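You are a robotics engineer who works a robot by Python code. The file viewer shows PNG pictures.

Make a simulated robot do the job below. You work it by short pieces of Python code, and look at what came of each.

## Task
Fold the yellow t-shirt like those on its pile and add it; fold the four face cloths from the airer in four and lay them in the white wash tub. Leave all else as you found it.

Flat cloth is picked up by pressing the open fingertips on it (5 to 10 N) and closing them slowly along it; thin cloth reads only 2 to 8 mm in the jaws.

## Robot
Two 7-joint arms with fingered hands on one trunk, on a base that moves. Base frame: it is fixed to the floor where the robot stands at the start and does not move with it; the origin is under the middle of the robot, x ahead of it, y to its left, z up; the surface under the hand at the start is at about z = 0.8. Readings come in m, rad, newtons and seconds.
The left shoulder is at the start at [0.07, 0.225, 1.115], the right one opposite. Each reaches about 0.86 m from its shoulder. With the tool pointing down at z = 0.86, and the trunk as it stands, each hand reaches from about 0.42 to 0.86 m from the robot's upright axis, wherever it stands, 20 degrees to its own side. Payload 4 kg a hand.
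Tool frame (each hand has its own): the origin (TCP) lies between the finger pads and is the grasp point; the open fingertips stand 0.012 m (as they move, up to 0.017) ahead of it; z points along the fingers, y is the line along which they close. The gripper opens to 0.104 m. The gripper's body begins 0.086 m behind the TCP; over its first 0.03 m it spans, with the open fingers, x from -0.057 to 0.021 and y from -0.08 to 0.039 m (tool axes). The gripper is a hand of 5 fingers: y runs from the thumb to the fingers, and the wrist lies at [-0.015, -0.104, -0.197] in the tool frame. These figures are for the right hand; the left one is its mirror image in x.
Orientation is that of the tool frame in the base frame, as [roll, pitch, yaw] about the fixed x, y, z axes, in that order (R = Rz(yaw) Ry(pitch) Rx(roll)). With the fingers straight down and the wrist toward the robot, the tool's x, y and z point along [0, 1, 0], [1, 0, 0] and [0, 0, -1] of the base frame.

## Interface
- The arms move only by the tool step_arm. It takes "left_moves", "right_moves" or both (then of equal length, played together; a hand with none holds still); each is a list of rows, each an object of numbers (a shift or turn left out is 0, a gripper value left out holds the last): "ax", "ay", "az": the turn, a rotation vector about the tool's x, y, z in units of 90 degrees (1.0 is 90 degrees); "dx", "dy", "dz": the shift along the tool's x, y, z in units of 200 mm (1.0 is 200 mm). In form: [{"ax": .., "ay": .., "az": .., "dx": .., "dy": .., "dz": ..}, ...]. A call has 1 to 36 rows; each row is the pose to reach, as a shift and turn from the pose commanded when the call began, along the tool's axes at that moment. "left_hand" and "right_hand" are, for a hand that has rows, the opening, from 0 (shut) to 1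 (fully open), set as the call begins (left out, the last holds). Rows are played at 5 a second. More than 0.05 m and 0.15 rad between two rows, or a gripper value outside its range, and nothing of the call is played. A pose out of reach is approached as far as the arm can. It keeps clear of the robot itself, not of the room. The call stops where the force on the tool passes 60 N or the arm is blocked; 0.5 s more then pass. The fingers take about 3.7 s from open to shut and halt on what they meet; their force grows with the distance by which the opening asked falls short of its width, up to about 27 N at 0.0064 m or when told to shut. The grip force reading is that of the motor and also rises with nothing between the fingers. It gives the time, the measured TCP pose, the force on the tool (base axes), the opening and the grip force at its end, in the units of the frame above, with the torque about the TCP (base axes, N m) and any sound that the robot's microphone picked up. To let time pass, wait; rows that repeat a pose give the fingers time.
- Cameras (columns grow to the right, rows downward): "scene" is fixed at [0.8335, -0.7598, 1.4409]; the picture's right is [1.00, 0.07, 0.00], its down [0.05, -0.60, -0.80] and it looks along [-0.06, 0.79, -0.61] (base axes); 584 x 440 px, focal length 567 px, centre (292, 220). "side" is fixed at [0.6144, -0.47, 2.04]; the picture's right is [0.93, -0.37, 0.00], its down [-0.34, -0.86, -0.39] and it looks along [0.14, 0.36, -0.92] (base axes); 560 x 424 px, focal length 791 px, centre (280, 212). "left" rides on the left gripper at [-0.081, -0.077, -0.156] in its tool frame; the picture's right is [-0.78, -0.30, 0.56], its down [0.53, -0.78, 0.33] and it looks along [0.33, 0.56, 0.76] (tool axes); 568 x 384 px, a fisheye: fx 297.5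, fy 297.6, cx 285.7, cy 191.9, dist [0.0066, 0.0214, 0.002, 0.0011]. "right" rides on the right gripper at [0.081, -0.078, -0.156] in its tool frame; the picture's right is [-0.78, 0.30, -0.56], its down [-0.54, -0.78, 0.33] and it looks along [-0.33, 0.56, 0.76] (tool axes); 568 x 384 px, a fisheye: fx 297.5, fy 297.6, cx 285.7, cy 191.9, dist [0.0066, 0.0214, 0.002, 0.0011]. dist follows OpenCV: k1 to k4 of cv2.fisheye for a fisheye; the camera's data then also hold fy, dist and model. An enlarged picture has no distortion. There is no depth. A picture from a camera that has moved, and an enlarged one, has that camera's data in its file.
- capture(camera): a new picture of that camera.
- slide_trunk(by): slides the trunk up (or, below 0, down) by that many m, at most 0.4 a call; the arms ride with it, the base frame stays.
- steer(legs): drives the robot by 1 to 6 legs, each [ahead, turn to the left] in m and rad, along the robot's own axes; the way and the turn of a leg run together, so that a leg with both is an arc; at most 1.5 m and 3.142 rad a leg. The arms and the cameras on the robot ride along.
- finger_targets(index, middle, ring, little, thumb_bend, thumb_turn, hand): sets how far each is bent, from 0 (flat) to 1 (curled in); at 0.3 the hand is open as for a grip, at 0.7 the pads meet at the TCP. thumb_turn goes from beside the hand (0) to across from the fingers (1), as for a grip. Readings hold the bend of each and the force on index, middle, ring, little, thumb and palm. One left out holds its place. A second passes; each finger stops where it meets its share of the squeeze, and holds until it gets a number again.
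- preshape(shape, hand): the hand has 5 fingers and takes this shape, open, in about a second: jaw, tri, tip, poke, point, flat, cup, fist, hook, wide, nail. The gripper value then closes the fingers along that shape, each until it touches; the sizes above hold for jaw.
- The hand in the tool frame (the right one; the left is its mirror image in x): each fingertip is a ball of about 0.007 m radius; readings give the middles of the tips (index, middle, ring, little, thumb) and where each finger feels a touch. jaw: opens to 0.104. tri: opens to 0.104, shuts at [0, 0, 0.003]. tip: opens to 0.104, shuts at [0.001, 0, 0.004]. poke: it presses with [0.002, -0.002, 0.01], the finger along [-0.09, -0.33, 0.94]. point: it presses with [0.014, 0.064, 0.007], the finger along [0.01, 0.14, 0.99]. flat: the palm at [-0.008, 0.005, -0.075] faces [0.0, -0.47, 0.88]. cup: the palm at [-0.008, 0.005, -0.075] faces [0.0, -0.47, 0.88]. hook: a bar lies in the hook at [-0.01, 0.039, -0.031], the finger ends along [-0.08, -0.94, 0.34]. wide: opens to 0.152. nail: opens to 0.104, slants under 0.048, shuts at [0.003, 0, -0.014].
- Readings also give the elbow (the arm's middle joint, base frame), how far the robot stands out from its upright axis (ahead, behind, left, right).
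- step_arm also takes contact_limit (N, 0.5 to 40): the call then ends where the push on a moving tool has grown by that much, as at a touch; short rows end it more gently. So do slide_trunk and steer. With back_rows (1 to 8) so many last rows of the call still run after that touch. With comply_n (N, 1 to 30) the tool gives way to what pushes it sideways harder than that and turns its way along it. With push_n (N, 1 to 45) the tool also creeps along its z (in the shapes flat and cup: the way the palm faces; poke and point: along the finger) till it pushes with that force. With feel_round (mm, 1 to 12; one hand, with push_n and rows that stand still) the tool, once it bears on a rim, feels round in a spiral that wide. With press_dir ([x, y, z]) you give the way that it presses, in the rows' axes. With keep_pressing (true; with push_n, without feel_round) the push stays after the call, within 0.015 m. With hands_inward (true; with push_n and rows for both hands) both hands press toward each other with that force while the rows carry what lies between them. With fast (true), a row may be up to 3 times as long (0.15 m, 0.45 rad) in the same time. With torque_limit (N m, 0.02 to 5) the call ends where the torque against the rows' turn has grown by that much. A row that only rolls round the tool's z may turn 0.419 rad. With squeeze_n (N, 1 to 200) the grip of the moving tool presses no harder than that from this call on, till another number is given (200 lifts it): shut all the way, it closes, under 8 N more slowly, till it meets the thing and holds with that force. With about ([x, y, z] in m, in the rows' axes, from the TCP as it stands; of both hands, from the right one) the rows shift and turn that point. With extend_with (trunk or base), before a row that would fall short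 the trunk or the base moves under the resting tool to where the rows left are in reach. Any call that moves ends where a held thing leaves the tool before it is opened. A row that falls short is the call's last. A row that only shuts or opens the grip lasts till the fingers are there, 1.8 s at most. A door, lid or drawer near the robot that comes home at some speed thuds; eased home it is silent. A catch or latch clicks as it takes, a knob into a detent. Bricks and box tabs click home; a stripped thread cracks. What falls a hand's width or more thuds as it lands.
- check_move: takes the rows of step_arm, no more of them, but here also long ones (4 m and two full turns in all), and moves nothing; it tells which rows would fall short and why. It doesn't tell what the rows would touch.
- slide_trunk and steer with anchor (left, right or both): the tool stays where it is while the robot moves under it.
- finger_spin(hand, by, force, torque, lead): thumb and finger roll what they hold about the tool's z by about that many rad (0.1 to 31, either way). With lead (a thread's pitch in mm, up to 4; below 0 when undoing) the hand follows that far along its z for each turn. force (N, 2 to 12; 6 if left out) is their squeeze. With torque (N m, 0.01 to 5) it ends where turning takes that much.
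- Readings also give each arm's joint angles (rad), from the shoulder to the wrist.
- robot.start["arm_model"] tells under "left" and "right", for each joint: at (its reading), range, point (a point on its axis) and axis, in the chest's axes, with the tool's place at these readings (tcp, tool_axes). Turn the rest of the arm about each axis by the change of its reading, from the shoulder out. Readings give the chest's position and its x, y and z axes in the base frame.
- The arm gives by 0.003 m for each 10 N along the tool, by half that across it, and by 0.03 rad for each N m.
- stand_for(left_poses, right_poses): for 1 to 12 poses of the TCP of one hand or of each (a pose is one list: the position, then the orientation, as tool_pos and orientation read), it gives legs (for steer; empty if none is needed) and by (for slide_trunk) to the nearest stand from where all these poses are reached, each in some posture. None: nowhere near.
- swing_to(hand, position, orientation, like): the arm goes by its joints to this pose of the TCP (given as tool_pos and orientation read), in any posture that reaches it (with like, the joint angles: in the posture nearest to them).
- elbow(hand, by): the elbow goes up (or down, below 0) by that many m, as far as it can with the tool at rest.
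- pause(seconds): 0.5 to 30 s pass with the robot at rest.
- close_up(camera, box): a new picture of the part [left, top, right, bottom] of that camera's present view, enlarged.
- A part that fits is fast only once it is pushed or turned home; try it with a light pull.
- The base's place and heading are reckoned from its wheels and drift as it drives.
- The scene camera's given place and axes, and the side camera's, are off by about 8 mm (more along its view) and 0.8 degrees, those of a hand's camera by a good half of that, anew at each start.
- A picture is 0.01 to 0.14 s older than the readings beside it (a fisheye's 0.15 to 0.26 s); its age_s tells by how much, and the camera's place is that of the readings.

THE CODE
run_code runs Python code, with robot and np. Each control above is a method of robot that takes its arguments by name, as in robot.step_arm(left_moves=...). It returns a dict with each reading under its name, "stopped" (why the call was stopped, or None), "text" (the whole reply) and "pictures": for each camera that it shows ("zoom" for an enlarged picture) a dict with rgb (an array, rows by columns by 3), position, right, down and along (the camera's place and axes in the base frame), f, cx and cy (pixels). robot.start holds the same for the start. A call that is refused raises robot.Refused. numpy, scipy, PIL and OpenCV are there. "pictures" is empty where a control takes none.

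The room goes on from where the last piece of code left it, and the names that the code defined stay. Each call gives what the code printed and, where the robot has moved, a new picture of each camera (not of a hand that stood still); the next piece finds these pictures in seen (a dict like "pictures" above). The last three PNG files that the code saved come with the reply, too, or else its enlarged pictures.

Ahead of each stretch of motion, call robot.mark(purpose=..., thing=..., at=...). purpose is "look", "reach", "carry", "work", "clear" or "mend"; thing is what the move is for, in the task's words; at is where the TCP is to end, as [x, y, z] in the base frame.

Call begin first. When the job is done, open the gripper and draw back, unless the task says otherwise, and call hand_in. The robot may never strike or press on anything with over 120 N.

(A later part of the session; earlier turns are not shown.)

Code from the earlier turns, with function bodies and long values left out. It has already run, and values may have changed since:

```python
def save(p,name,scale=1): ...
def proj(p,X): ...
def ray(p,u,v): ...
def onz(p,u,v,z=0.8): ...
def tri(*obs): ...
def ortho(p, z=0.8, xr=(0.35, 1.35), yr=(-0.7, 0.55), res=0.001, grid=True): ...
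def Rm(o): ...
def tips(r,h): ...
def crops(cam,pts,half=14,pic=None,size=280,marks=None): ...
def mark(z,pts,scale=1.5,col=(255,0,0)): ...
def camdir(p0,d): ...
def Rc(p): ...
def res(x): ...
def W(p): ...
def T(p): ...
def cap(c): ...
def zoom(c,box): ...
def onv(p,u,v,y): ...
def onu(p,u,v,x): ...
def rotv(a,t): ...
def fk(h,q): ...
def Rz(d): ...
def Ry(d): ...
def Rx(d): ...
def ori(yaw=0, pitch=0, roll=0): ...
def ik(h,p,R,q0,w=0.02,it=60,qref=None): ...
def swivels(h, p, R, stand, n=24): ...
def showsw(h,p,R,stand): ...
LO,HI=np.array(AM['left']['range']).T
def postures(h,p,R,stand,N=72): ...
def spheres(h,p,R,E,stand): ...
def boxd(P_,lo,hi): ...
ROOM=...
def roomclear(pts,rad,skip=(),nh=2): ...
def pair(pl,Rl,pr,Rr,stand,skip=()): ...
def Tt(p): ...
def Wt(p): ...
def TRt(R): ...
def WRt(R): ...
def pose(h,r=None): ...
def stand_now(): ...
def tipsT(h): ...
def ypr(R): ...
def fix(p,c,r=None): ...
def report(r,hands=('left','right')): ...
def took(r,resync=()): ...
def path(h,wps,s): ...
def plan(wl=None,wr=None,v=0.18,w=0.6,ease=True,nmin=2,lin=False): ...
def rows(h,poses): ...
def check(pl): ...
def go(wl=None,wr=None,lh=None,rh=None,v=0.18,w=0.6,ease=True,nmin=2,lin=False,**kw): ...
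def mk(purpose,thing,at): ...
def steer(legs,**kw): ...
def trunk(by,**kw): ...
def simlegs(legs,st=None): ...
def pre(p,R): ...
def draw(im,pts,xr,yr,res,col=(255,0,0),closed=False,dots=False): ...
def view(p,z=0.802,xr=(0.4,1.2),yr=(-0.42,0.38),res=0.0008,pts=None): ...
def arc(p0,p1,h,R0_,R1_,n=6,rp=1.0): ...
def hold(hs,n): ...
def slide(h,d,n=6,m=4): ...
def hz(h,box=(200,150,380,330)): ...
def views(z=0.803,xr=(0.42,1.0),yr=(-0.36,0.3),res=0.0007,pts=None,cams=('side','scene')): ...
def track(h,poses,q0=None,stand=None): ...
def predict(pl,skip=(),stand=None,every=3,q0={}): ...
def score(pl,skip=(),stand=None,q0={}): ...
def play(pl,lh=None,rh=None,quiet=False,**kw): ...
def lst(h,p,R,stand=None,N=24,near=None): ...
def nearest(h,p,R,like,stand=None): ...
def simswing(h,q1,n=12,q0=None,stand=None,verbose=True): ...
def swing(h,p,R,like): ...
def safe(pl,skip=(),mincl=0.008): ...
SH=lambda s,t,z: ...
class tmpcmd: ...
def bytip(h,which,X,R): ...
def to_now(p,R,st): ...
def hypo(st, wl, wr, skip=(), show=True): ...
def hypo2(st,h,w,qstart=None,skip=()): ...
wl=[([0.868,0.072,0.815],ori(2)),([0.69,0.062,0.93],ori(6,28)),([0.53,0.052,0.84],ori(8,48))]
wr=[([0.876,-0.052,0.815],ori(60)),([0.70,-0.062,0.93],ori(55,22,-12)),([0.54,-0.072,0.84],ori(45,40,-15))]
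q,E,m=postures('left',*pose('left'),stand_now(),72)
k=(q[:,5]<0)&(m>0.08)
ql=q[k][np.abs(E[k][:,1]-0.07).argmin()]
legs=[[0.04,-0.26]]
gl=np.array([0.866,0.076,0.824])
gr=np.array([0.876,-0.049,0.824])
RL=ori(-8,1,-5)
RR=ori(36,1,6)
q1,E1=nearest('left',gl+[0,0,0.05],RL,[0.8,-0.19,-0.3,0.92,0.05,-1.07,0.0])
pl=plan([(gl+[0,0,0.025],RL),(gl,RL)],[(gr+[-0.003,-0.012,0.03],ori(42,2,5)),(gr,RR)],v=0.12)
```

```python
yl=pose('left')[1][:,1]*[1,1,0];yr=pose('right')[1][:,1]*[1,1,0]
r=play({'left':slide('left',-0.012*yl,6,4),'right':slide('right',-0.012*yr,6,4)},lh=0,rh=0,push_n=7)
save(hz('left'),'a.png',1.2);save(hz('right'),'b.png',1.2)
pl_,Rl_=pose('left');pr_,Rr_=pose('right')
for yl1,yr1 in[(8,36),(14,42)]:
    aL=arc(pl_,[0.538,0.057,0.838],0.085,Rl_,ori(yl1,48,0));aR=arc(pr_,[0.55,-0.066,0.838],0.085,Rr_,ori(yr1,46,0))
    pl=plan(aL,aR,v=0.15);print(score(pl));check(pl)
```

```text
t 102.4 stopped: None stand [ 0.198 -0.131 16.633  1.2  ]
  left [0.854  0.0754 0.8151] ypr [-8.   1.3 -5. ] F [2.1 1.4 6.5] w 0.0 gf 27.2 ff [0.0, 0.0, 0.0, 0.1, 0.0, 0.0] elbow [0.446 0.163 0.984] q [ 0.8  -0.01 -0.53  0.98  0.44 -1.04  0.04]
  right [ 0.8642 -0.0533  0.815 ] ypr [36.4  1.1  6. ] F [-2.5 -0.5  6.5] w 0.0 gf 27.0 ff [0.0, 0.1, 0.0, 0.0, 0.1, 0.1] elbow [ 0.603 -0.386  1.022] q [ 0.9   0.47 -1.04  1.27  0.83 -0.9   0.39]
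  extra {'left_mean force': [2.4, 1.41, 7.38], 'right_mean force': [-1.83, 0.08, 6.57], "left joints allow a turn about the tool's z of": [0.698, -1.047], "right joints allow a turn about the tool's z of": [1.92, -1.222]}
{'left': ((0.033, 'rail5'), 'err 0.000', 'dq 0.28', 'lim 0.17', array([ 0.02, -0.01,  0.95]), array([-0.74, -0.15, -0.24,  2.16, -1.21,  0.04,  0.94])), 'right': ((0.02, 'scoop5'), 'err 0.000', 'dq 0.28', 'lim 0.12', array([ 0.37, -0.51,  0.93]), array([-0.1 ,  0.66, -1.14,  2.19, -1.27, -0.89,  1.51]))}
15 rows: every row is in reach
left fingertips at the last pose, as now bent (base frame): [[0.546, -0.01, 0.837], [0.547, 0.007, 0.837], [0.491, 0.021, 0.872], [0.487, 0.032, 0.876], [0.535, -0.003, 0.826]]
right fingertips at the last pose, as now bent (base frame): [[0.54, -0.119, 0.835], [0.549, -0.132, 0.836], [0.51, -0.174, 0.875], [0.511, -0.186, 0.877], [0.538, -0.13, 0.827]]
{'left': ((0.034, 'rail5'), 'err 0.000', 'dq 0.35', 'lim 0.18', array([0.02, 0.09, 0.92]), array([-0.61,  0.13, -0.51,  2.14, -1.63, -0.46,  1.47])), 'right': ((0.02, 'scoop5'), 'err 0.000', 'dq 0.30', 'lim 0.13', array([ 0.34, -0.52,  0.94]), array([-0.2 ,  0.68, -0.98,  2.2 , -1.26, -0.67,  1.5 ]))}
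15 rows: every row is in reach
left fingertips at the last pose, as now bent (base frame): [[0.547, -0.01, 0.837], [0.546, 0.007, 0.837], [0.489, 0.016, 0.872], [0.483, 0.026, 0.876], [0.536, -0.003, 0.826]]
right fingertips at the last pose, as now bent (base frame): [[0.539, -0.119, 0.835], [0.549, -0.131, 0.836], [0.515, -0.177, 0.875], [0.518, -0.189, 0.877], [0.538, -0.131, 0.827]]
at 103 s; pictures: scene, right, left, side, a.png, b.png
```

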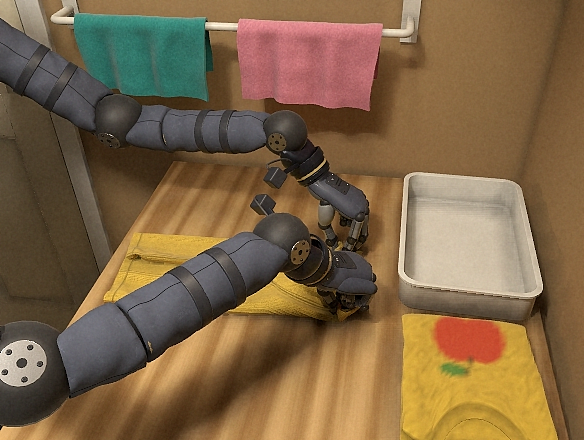

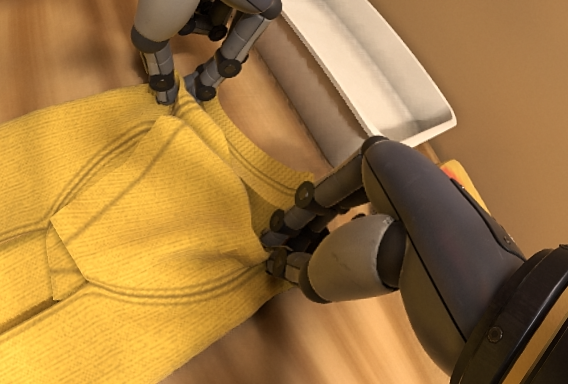

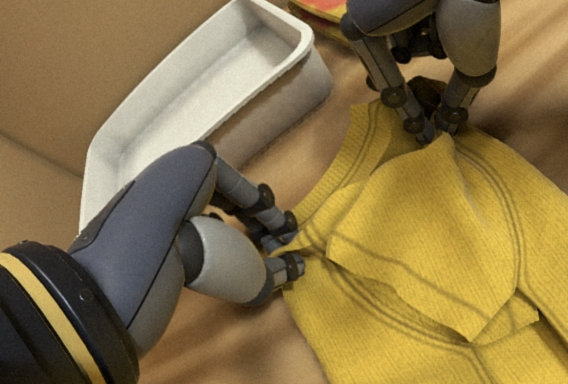

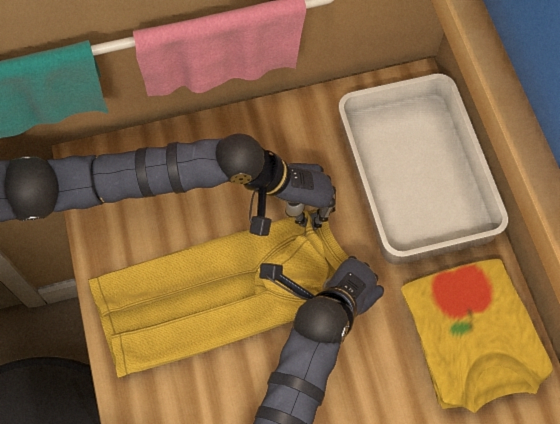

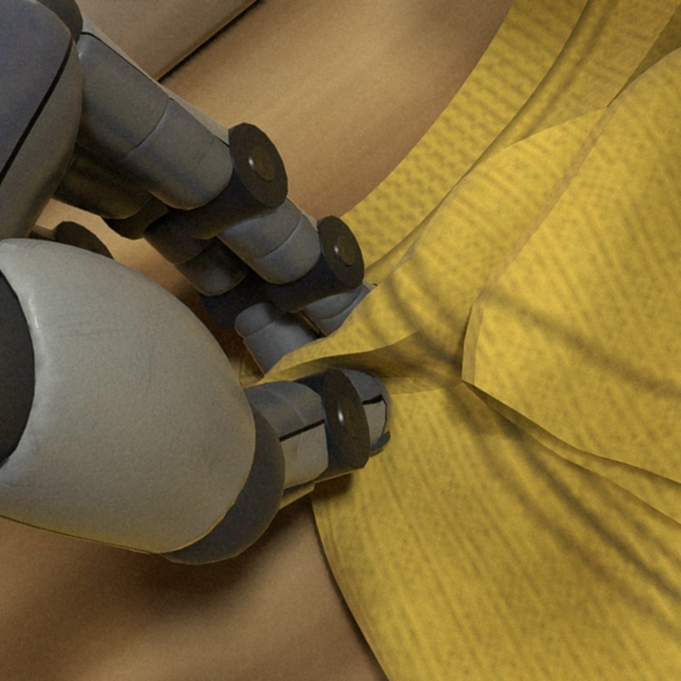

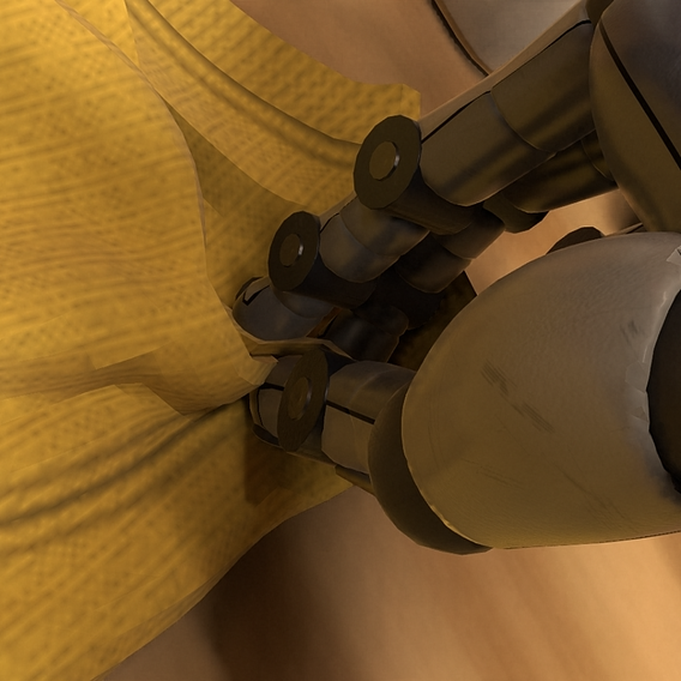

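```python
aL=arc(pl_,[0.538,0.057,0.838],0.088,Rl_,ori(12,48,0));aR=arc(pr_,[0.55,-0.070,0.838],0.088,Rr_,ori(42,46,0))
mk('work','yellow t-shirt',aR[-1][0])
r=play(safe(plan(aL[:3],aR[:3],v=0.14)))
save(zoom('side',[70,180,380,400]),'a.png',1.8)
```

```text
{'left': ((0.033, 'rail5'), 'err 0.000', 'dq 0.20', 'lim 0.40', array([0.28, 0.19, 0.89]), array([ 0.25,  0.21, -0.57,  2.1 , -0.07, -1.19,  0.43])), 'right': ((0.021, 'scoop5'), 'err 0.000', 'dq 0.16', 'lim 0.32', array([ 0.53, -0.49,  0.99]), array([ 0.55,  0.75, -0.95,  2.2 ,  0.19, -1.  ,  0.9 ]))}
t 104.8 stopped: None stand [ 0.2   -0.131 16.638  1.2  ]
  left [0.6963 0.0665 0.9142] ypr [ 1.5 24.2 -0.5] F [0.5 0.8 0.1] w 0.0 gf 27.6 ff [0.0, 0.0, 0.0, 0.1, 0.1, 0.0] elbow [0.29  0.231 0.907] q [ 0.34  0.33 -0.69  2.11 -0.05 -1.21  0.6 ]
  right [ 0.7088 -0.0634  0.913 ] ypr [39.5 23.6  3.7] F [ 0.1 -0.2 -0.2] w 0.0 gf 27.3 ff [0.0, 0.0, 0.0, 0.0, 0.0, 0.0] elbow [ 0.523 -0.49   0.987] q [ 0.52  0.74 -0.92  2.2   0.18 -1.    0.88]
  extra {"left joints allow a turn about the tool's z of": [4.712, -0.873], "right joints allow a turn about the tool's z of": [1.571, -5.061]}
at 105 s; pictures: scene, right, left, side, a.png
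```

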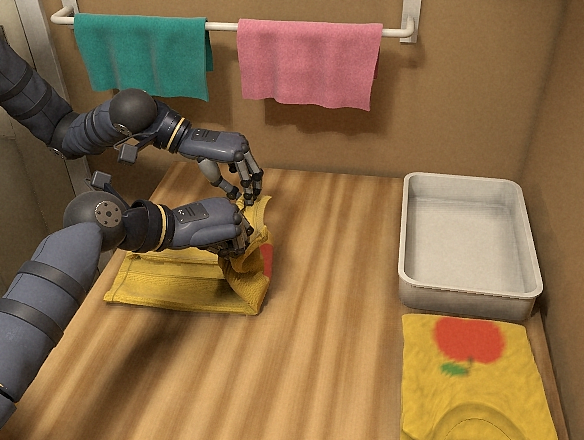

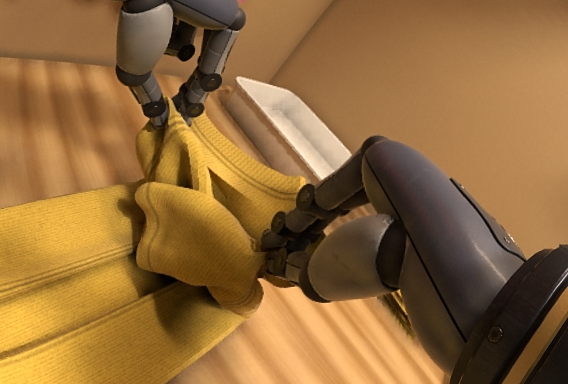

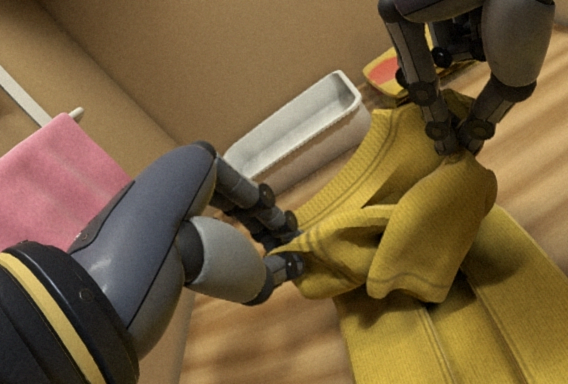

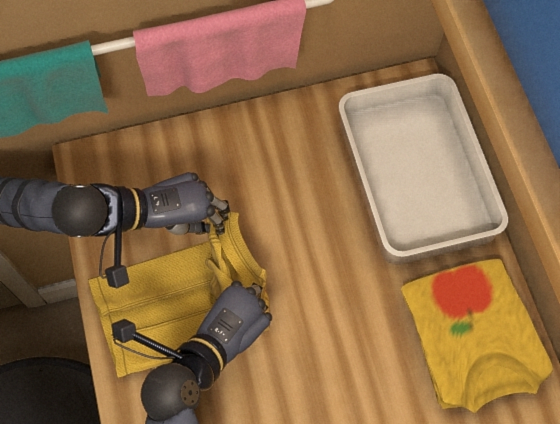

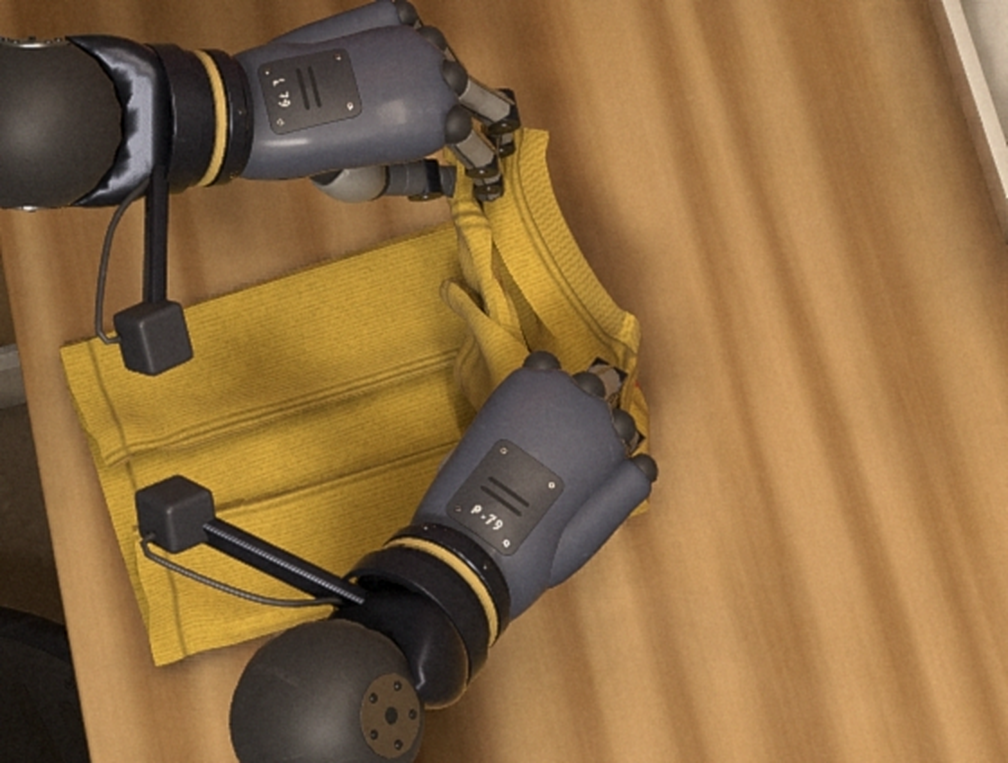

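```python
for yl1,yr1 in[(12,42),(22,50),(4,40)]:
    bL=arc(pl_,[0.538,0.057,0.838],0.088,Rl_,ori(yl1,48,0))[3:];bR=arc(pr_,[0.55,-0.070,0.838],0.088,Rr_,ori(yr1,46,0))[3:]
    pl=plan(bL,bR,v=0.13);print(yl1);predict({'left':pl['left']},every=2);print(score(pl)['right'])
```

```text
12
left 1 [0.673 0.065 0.914] elbow [0.26 0.23 0.9 ] q [ 0.26  0.35 -0.7   2.19 -0.15 -1.19  0.63] err 0.0 0.0 (0.012, 'rail4')
left 3 [0.618 0.062 0.907] elbow [0.19 0.22 0.89] q [ 0.03  0.4  -0.74  2.33 -0.44 -1.09  0.74] err 0.0 0.0 (0.049, 'handle3')
left 5 [0.567 0.059 0.88 ] elbow [0.1  0.21 0.9 ] q [-0.27  0.43 -0.74  2.33 -0.88 -0.87  0.98] err 0.0 0.0 (0.057, 'handle4')
left 7 [0.541 0.057 0.844] elbow [0.05 0.18 0.91] q [-0.45  0.38 -0.71  2.18 -1.41 -0.71  1.41] err 0.0 0.0 (0.058, 'table14')
left 8 [0.538 0.057 0.838] elbow [0.05 0.18 0.91] q [-0.46  0.38 -0.71  2.15 -1.48 -0.71  1.48] err 0.0 0.0 (0.051, 'table14')
((0.034, 'counter5'), 'err 0.000', 'dq 0.29', 'lim 0.11', array([ 0.33, -0.53,  0.94]), array([-0.25,  0.67, -0.94,  2.21, -1.28, -0.63,  1.49]))
22
left 1 [0.673 0.065 0.914] elbow [0.27 0.22 0.9 ] q [ 0.25  0.33 -0.71  2.19 -0.2  -1.22  0.65] err 0.0 0.0 (0.017, 'rail4')
left 3 [0.618 0.062 0.907] elbow [0.2  0.2  0.88] q [ 0.03  0.33 -0.78  2.3  -0.6  -1.2   0.79] err 0.0 0.0 (0.064, 'handle3')
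left 5 [0.567 0.059 0.88 ] elbow [0.12 0.19 0.89] q [-0.21  0.37 -0.85  2.29 -1.04 -1.06  1.06] err 0.0 0.0 (0.069, 'handle3')
left 7 [0.541 0.057 0.844] elbow [0.09 0.18 0.9 ] q [-0.34  0.36 -0.88  2.13 -1.45 -1.02  1.42] err 0.0 0.0 (0.057, 'table14')
left 8 [0.538 0.057 0.838] elbow [0.08 0.18 0.9 ] q [-0.34  0.36 -0.88  2.1  -1.49 -1.03  1.47] err 0.0 0.0 (0.051, 'table14')
((0.035, 'counter5'), 'err 0.000', 'dq 0.28', 'lim 0.12', array([ 0.3 , -0.53,  0.94]), array([-0.37,  0.63, -0.71,  2.21, -1.18, -0.31,  1.39]))
4
left 1 [0.673 0.065 0.914] elbow [0.26 0.24 0.9 ] q [ 0.26  0.37 -0.69  2.19 -0.11 -1.16  0.62] err 0.0 0.0 (0.008, 'rail4')
left 3 [0.618 0.062 0.907] elbow [0.19 0.24 0.9 ] q [ 0.03  0.47 -0.7   2.33 -0.31 -1.    0.7 ] err 0.0 0.0 (0.032, 'handle4')
left 5 [0.567 0.059 0.88 ] elbow [0.09 0.22 0.91] q [-0.29  0.48 -0.66  2.34 -0.72 -0.72  0.9 ] err 0.0 0.0 (0.044, 'handle4')
left 7 [0.541 0.057 0.844] elbow [0.03 0.14 0.92] q [-0.57  0.3  -0.49  2.2  -1.32 -0.36  1.3 ] err 0.0 0.0 (0.058, 'table14')
left 8 [0.538 0.057 0.838] elbow [0.02 0.13 0.92] q [-0.6   0.27 -0.47  2.18 -1.47 -0.32  1.43] err 0.0 0.0 (0.051, 'table14')
((0.034, 'counter5'), 'err 0.000', 'dq 0.29', 'lim 0.11', array([ 0.34, -0.52,  0.93]), array([-0.23,  0.66, -0.98,  2.21, -1.29, -0.7 ,  1.5 ]))
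at 105 s; pictures: none, as the robot has not moved
```

```python
bL=arc(pl_,[0.538,0.057,0.838],0.088,Rl_,ori(16,48,0))[3:];bR=arc(pr_,[0.55,-0.070,0.838],0.088,Rr_,ori(44,46,0))[3:]
r=play(safe(plan(bL,bR,v=0.12),mincl=0.005))
save(view(cap('side'),0.815,(0.42,0.85),(-0.2,0.2),0.0005),'a.png');save(zoom('scene',[70,190,300,340]),'b.png',1.8)
```

```text
{'left': ((0.005, 'rail4'), 'err 0.000', 'dq 0.26', 'lim 0.18', array([0.07, 0.18, 0.91]), array([-0.41,  0.39, -0.79,  2.13, -1.48, -0.86,  1.48])), 'right': ((0.035, 'counter5'), 'err 0.000', 'dq 0.27', 'lim 0.11', array([ 0.33, -0.53,  0.94]), array([-0.28,  0.67, -0.89,  2.21, -1.27, -0.56,  1.49]))}
Traceback (most recent call last):
  File "code62", line 3, in <module>
    r=play(safe(plan(bL,bR,v=0.12),mincl=0.005))
           ~~~~^^^^^^^^^^^^^^^^^^^^^^^^^^^^^^^^
  File "code43", line 7, in safe
    if not ok: raise RuntimeError('not played: '+t)
               ^^^^^^^^^^^^^^^^^^^^^^^^^^^^^^^^^^^^
RuntimeError: not played: every row is in reach
at 105 s; pictures: scene, side
```

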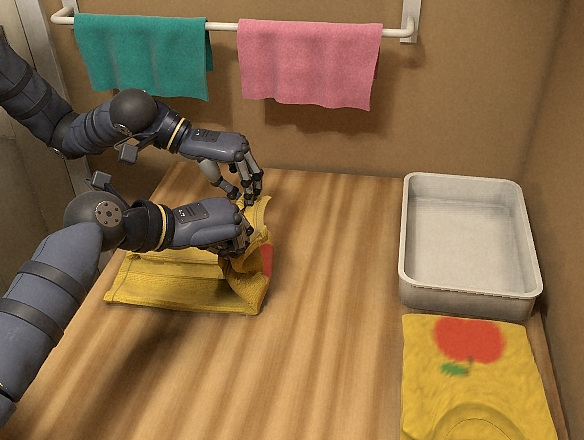

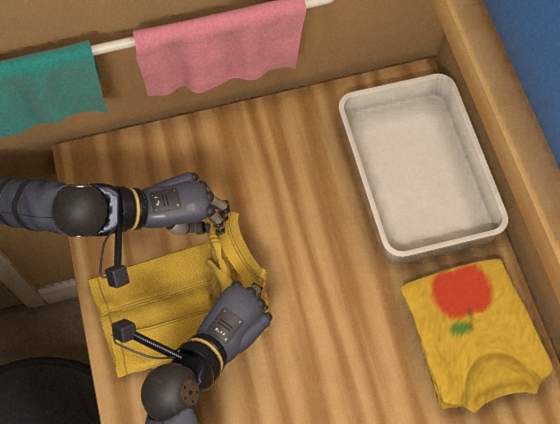

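```python
ROOM['rail']=([0.285,0.27,1.11],[0.945,0.4,1.132]);ROOM['teal']=([0.338,0.26,0.98],[0.583,0.32,1.135]);ROOM['pink']=([0.643,0.26,0.98],[0.888,0.32,1.135])
r=play(safe(plan(bL,bR,v=0.12)))
save(view(cap('side'),0.815,(0.42,0.85),(-0.2,0.2),0.0005),'a.png');save(zoom('scene',[70,190,300,340]),'b.png',1.8)
```

```text
{'left': ((0.028, 'teal6'), 'err 0.000', 'dq 0.26', 'lim 0.18', array([0.07, 0.18, 0.91]), array([-0.41,  0.39, -0.79,  2.13, -1.48, -0.86,  1.48])), 'right': ((0.035, 'counter5'), 'err 0.000', 'dq 0.27', 'lim 0.11', array([ 0.33, -0.53,  0.94]), array([-0.28,  0.67, -0.89,  2.21, -1.27, -0.56,  1.49]))}
t 107.6 stopped: None stand [ 0.2   -0.131 16.638  1.2  ]
  left [0.538  0.0569 0.8378] ypr [15.9 47.9 -0.1] F [0.9 0.2 0.2] w 0.0 gf 27.4 ff [0.0, 0.0, 0.0, 0.1, 0.0, 0.1] elbow [0.069 0.186 0.908] q [-0.39  0.4  -0.81  2.14 -1.47 -0.88  1.48]
  right [ 0.5483 -0.0692  0.8385] ypr [44.1 45.9  0. ] F [-1.1 -2.6  0.4] w 0.0 gf 26.7 ff [0.0, 0.0, 0.1, 0.1, 0.1, 0.0] elbow [ 0.335 -0.529  0.939] q [-0.26  0.68 -0.92  2.21 -1.26 -0.58  1.49]
  extra {"left joints allow a turn about the tool's z of": [5.061, -1.047], "right joints allow a turn about the tool's z of": [1.571, -3.316]}
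at 108 s; pictures: scene, right, left, side, a.png, b.png
```

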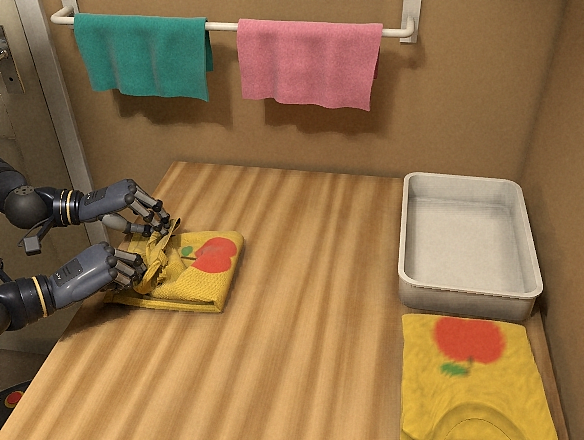

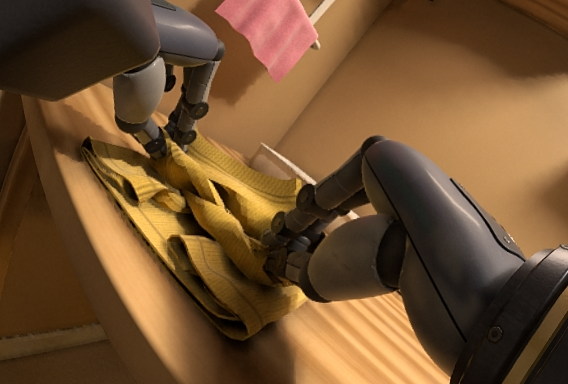

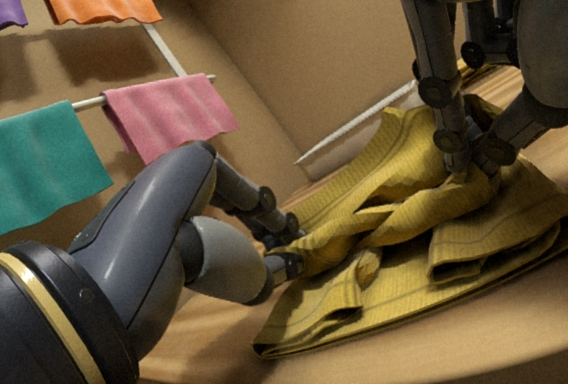

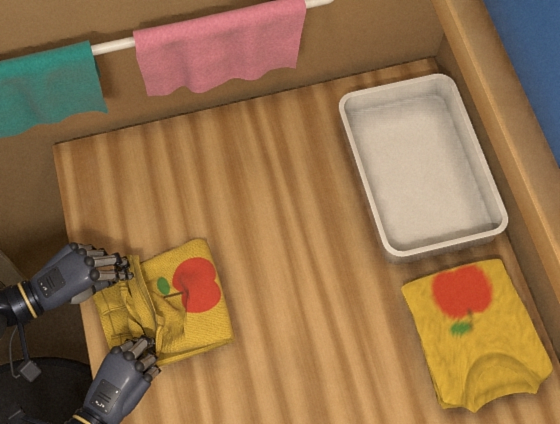

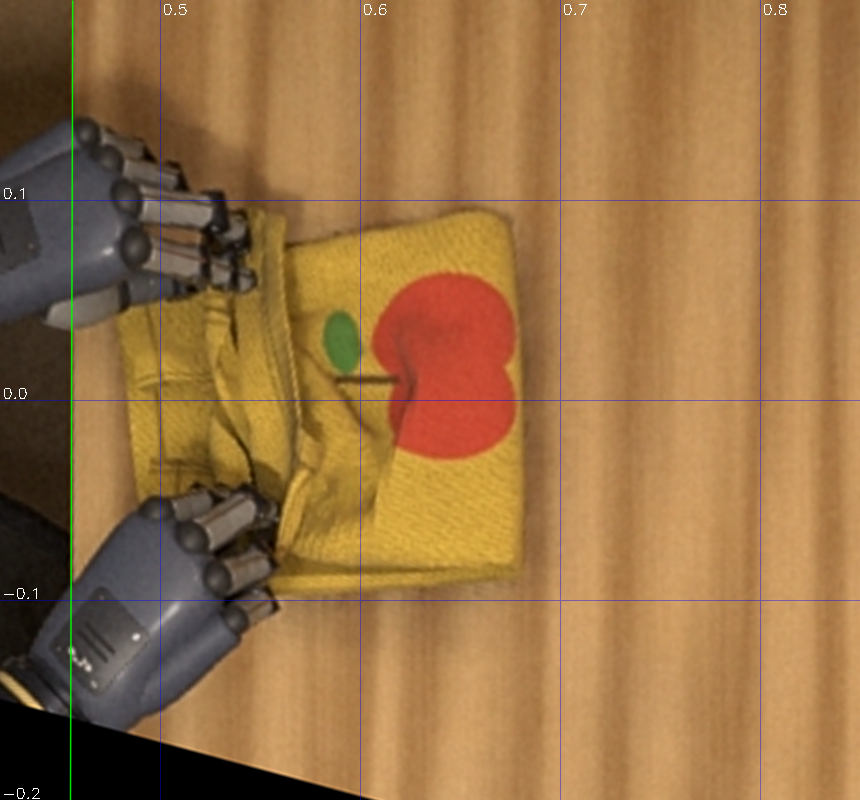

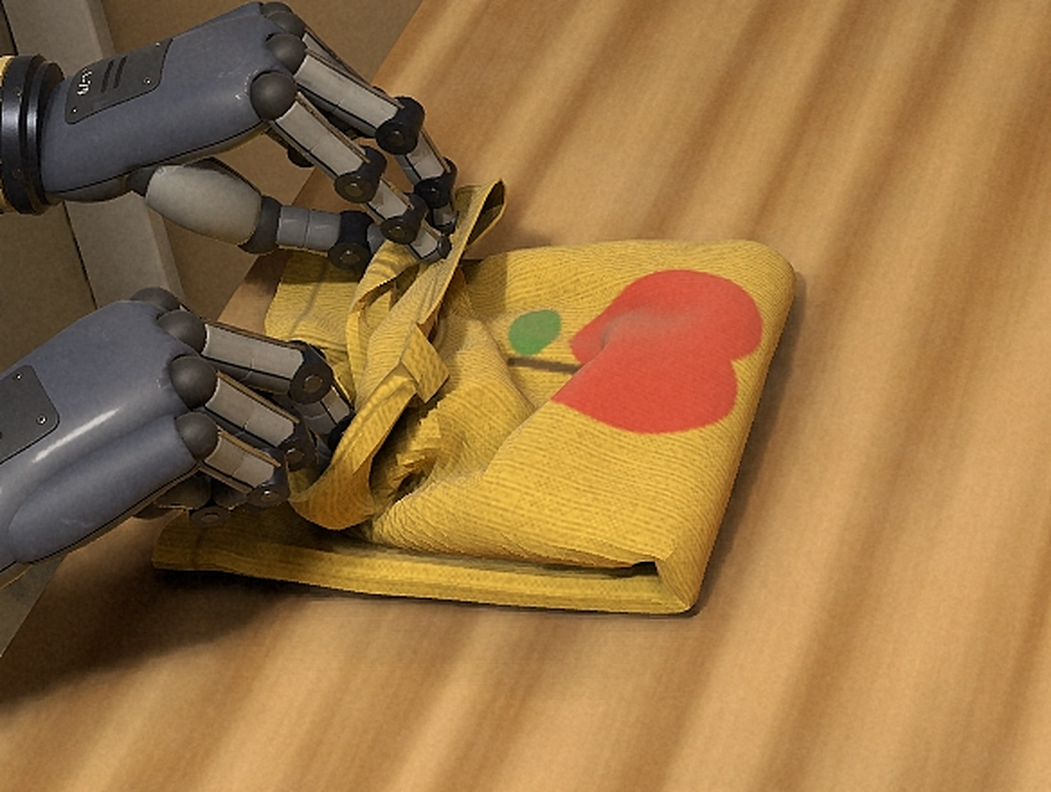

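```python
zU3=zoom('left',[0,0,260,180])
mk('clear','yellow t-shirt',[0.525,0.057,0.85])
r=play({'left':slide('left',[-0.014,-0.002,0.008],5,1),'right':slide('right',[-0.012,-0.006,0.008],5,1)},lh=0.3,rh=0.3)
save(view(cap('side'),0.815,(0.42,0.85),(-0.2,0.2),0.0005),'a.png');zb=zoom('scene',[70,190,300,340]);save(zb,'b.png',1.8);save(zU3,'c.png',1.6)
```

```text
t 108.9 stopped: None stand [ 0.2   -0.131 16.638  1.2  ]
  left [0.5242 0.0553 0.8453] ypr [15.9 47.8 -0.1] F [ 0.7 -0.   0.2] w 0.033 gf 0.2 ff [0.1, 0.0, 0.0, 0.0, 0.0, 0.0] elbow [0.058 0.189 0.914] q [-0.43  0.42 -0.82  2.18 -1.49 -0.89  1.47]
  right [ 0.537  -0.0759  0.8462] ypr [43.9 45.8  0. ] F [ 0.3 -1.2 -1. ] w 0.0321 gf 0.1 ff [0.0, 0.0, 0.1, 0.1, 0.0, 0.0] elbow [ 0.328 -0.537  0.945] q [-0.29  0.7  -0.92  2.26 -1.28 -0.6   1.48]
  extra {"left joints allow a turn about the tool's z of": [5.061, -1.047], "right joints allow a turn about the tool's z of": [1.571, -3.316]}
at 109 s; pictures: scene, right, left, side, a.png, b.png, c.png
```

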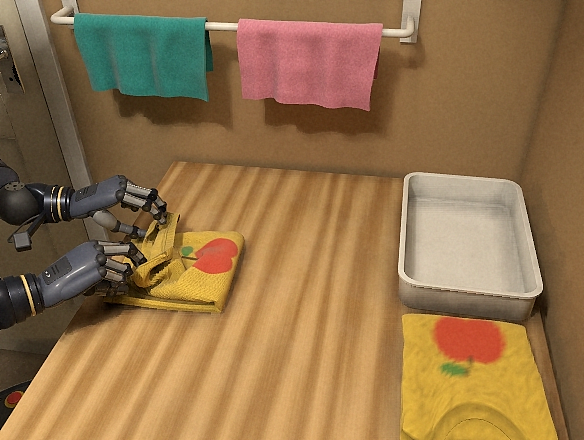

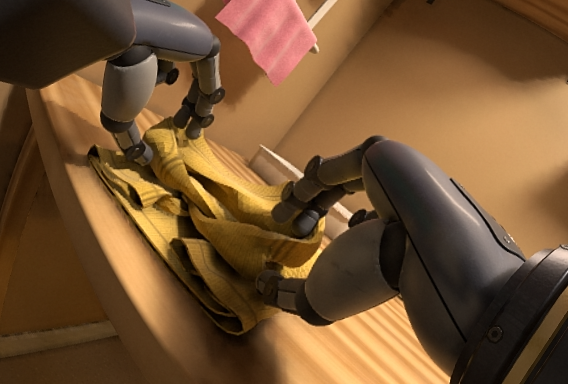

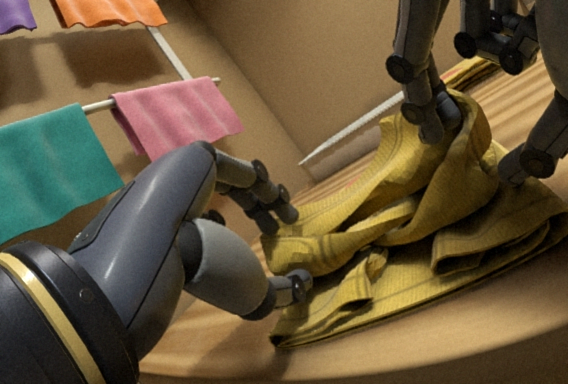

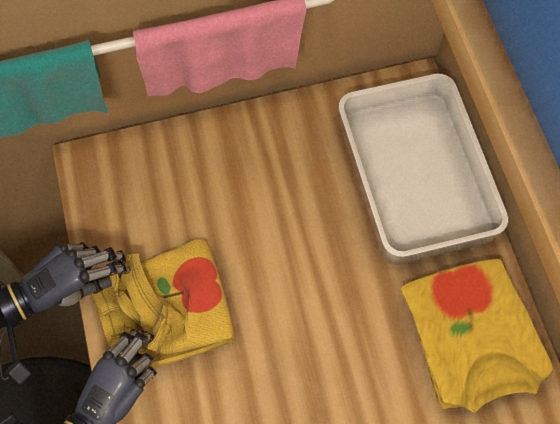

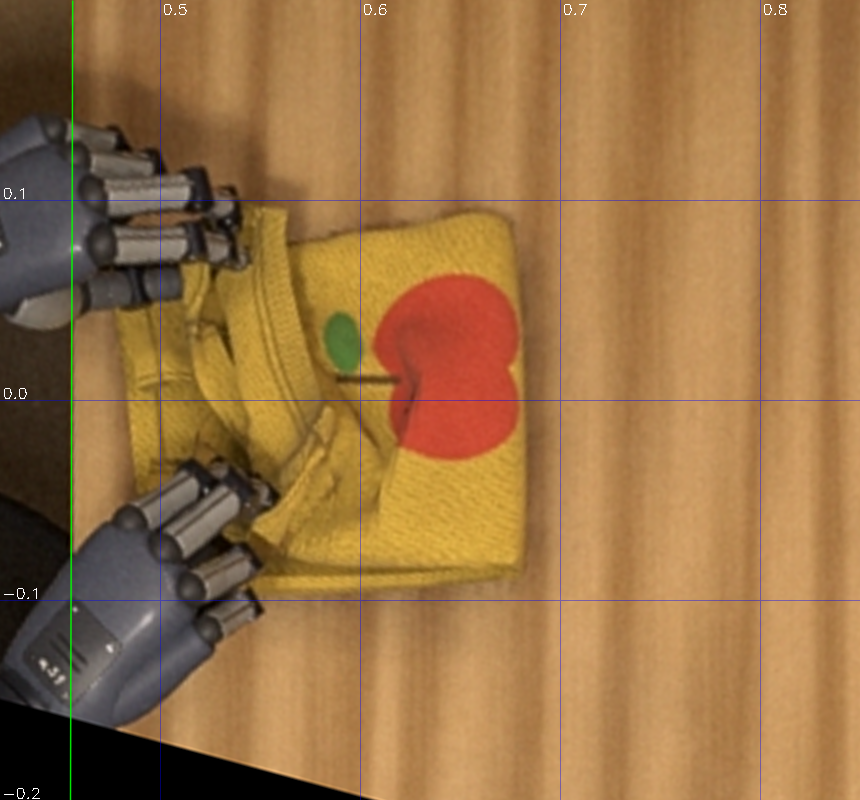

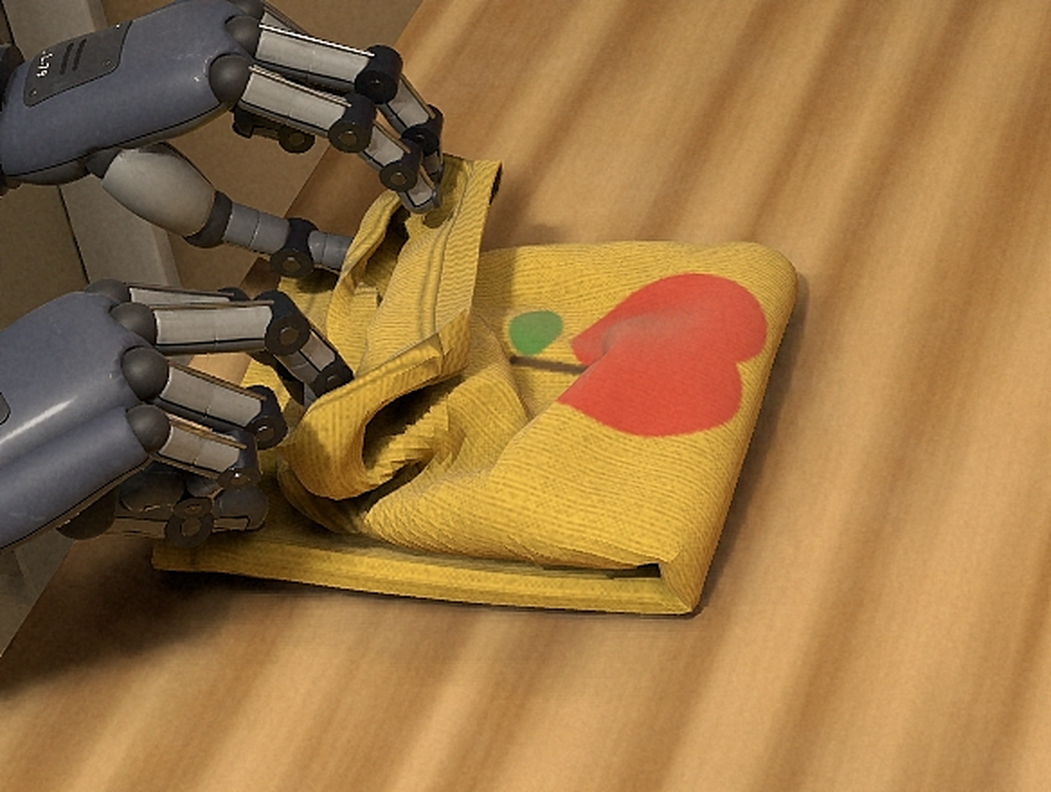

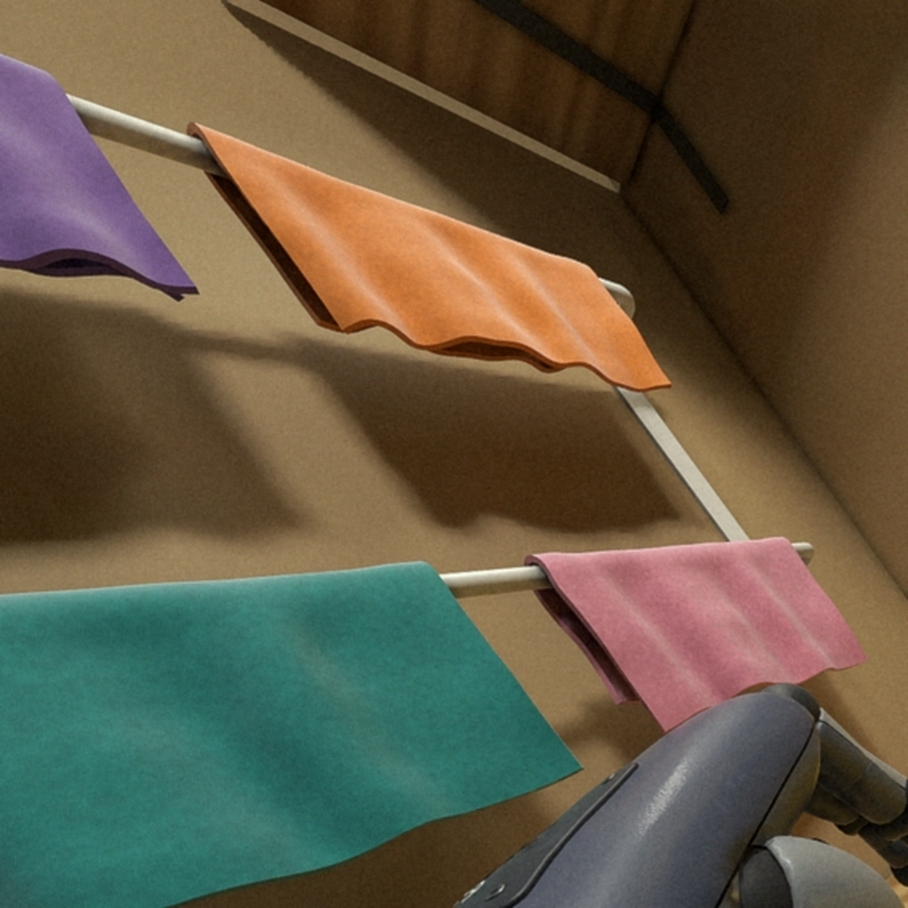

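```python
wl=[([0.525,0.055,0.88],ori(15,42)),([0.59,0.05,0.895],ori(12,22))];wr=[([0.537,-0.072,0.88],ori(44,40)),([0.595,-0.06,0.895],ori(48,20))]
mk('work','yellow t-shirt',[0.595,-0.055,0.84])
r=play(safe(plan(wl,wr,v=0.12)),lh=0.06,rh=0.06)
za=zoom('side',[70,220,250,385]);zb=zoom('scene',[90,200,260,325]);save(za,'a.png',1.7);save(zb,'b.png',1.7);save(zoom('left',[230,90,500,384]),'c.png',1.6)
```

```text
{'left': ((0.065, 'handle4'), 'err 0.000', 'dq 0.27', 'lim 0.09', array([0.19, 0.15, 0.87]), array([-0.05,  0.18, -0.69,  2.36, -0.47, -1.34,  0.57])), 'right': ((0.043, 'counter5'), 'err 0.000', 'dq 0.33', 'lim 0.03', array([ 0.48, -0.49,  0.95]), array([ 0.32,  0.69, -0.96,  2.43,  0.05, -1.15,  0.74]))}
t 111.0 stopped: None stand [ 0.199 -0.131 16.638  1.199]
  left [0.5901 0.0505 0.8942] ypr [12.1 22.   0.2] F [-1.9  1.7  0.4] w 0.0047 gf 0.0 ff [0.0, 0.0, 0.0, 0.0, 0.0, 0.0] elbow [0.191 0.158 0.873] q [-0.04  0.2  -0.7   2.36 -0.47 -1.35  0.59]
  right [ 0.596  -0.0604  0.8943] ypr [48.2 20.   0.2] F [-0.8  0.5 -1.8] w 0.0055 gf 0.1 ff [0.0, 0.0, 0.0, 0.1, 0.1, 0.0] elbow [ 0.481 -0.492  0.956] q [ 0.34  0.71 -0.97  2.42  0.06 -1.14  0.76]
  extra {"left joints allow a turn about the tool's z of": [5.76, -0.524], "right joints allow a turn about the tool's z of": [1.571, -5.411]}
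at 112 s; pictures: scene, right, left, side, a.png, b.png, c.png
```

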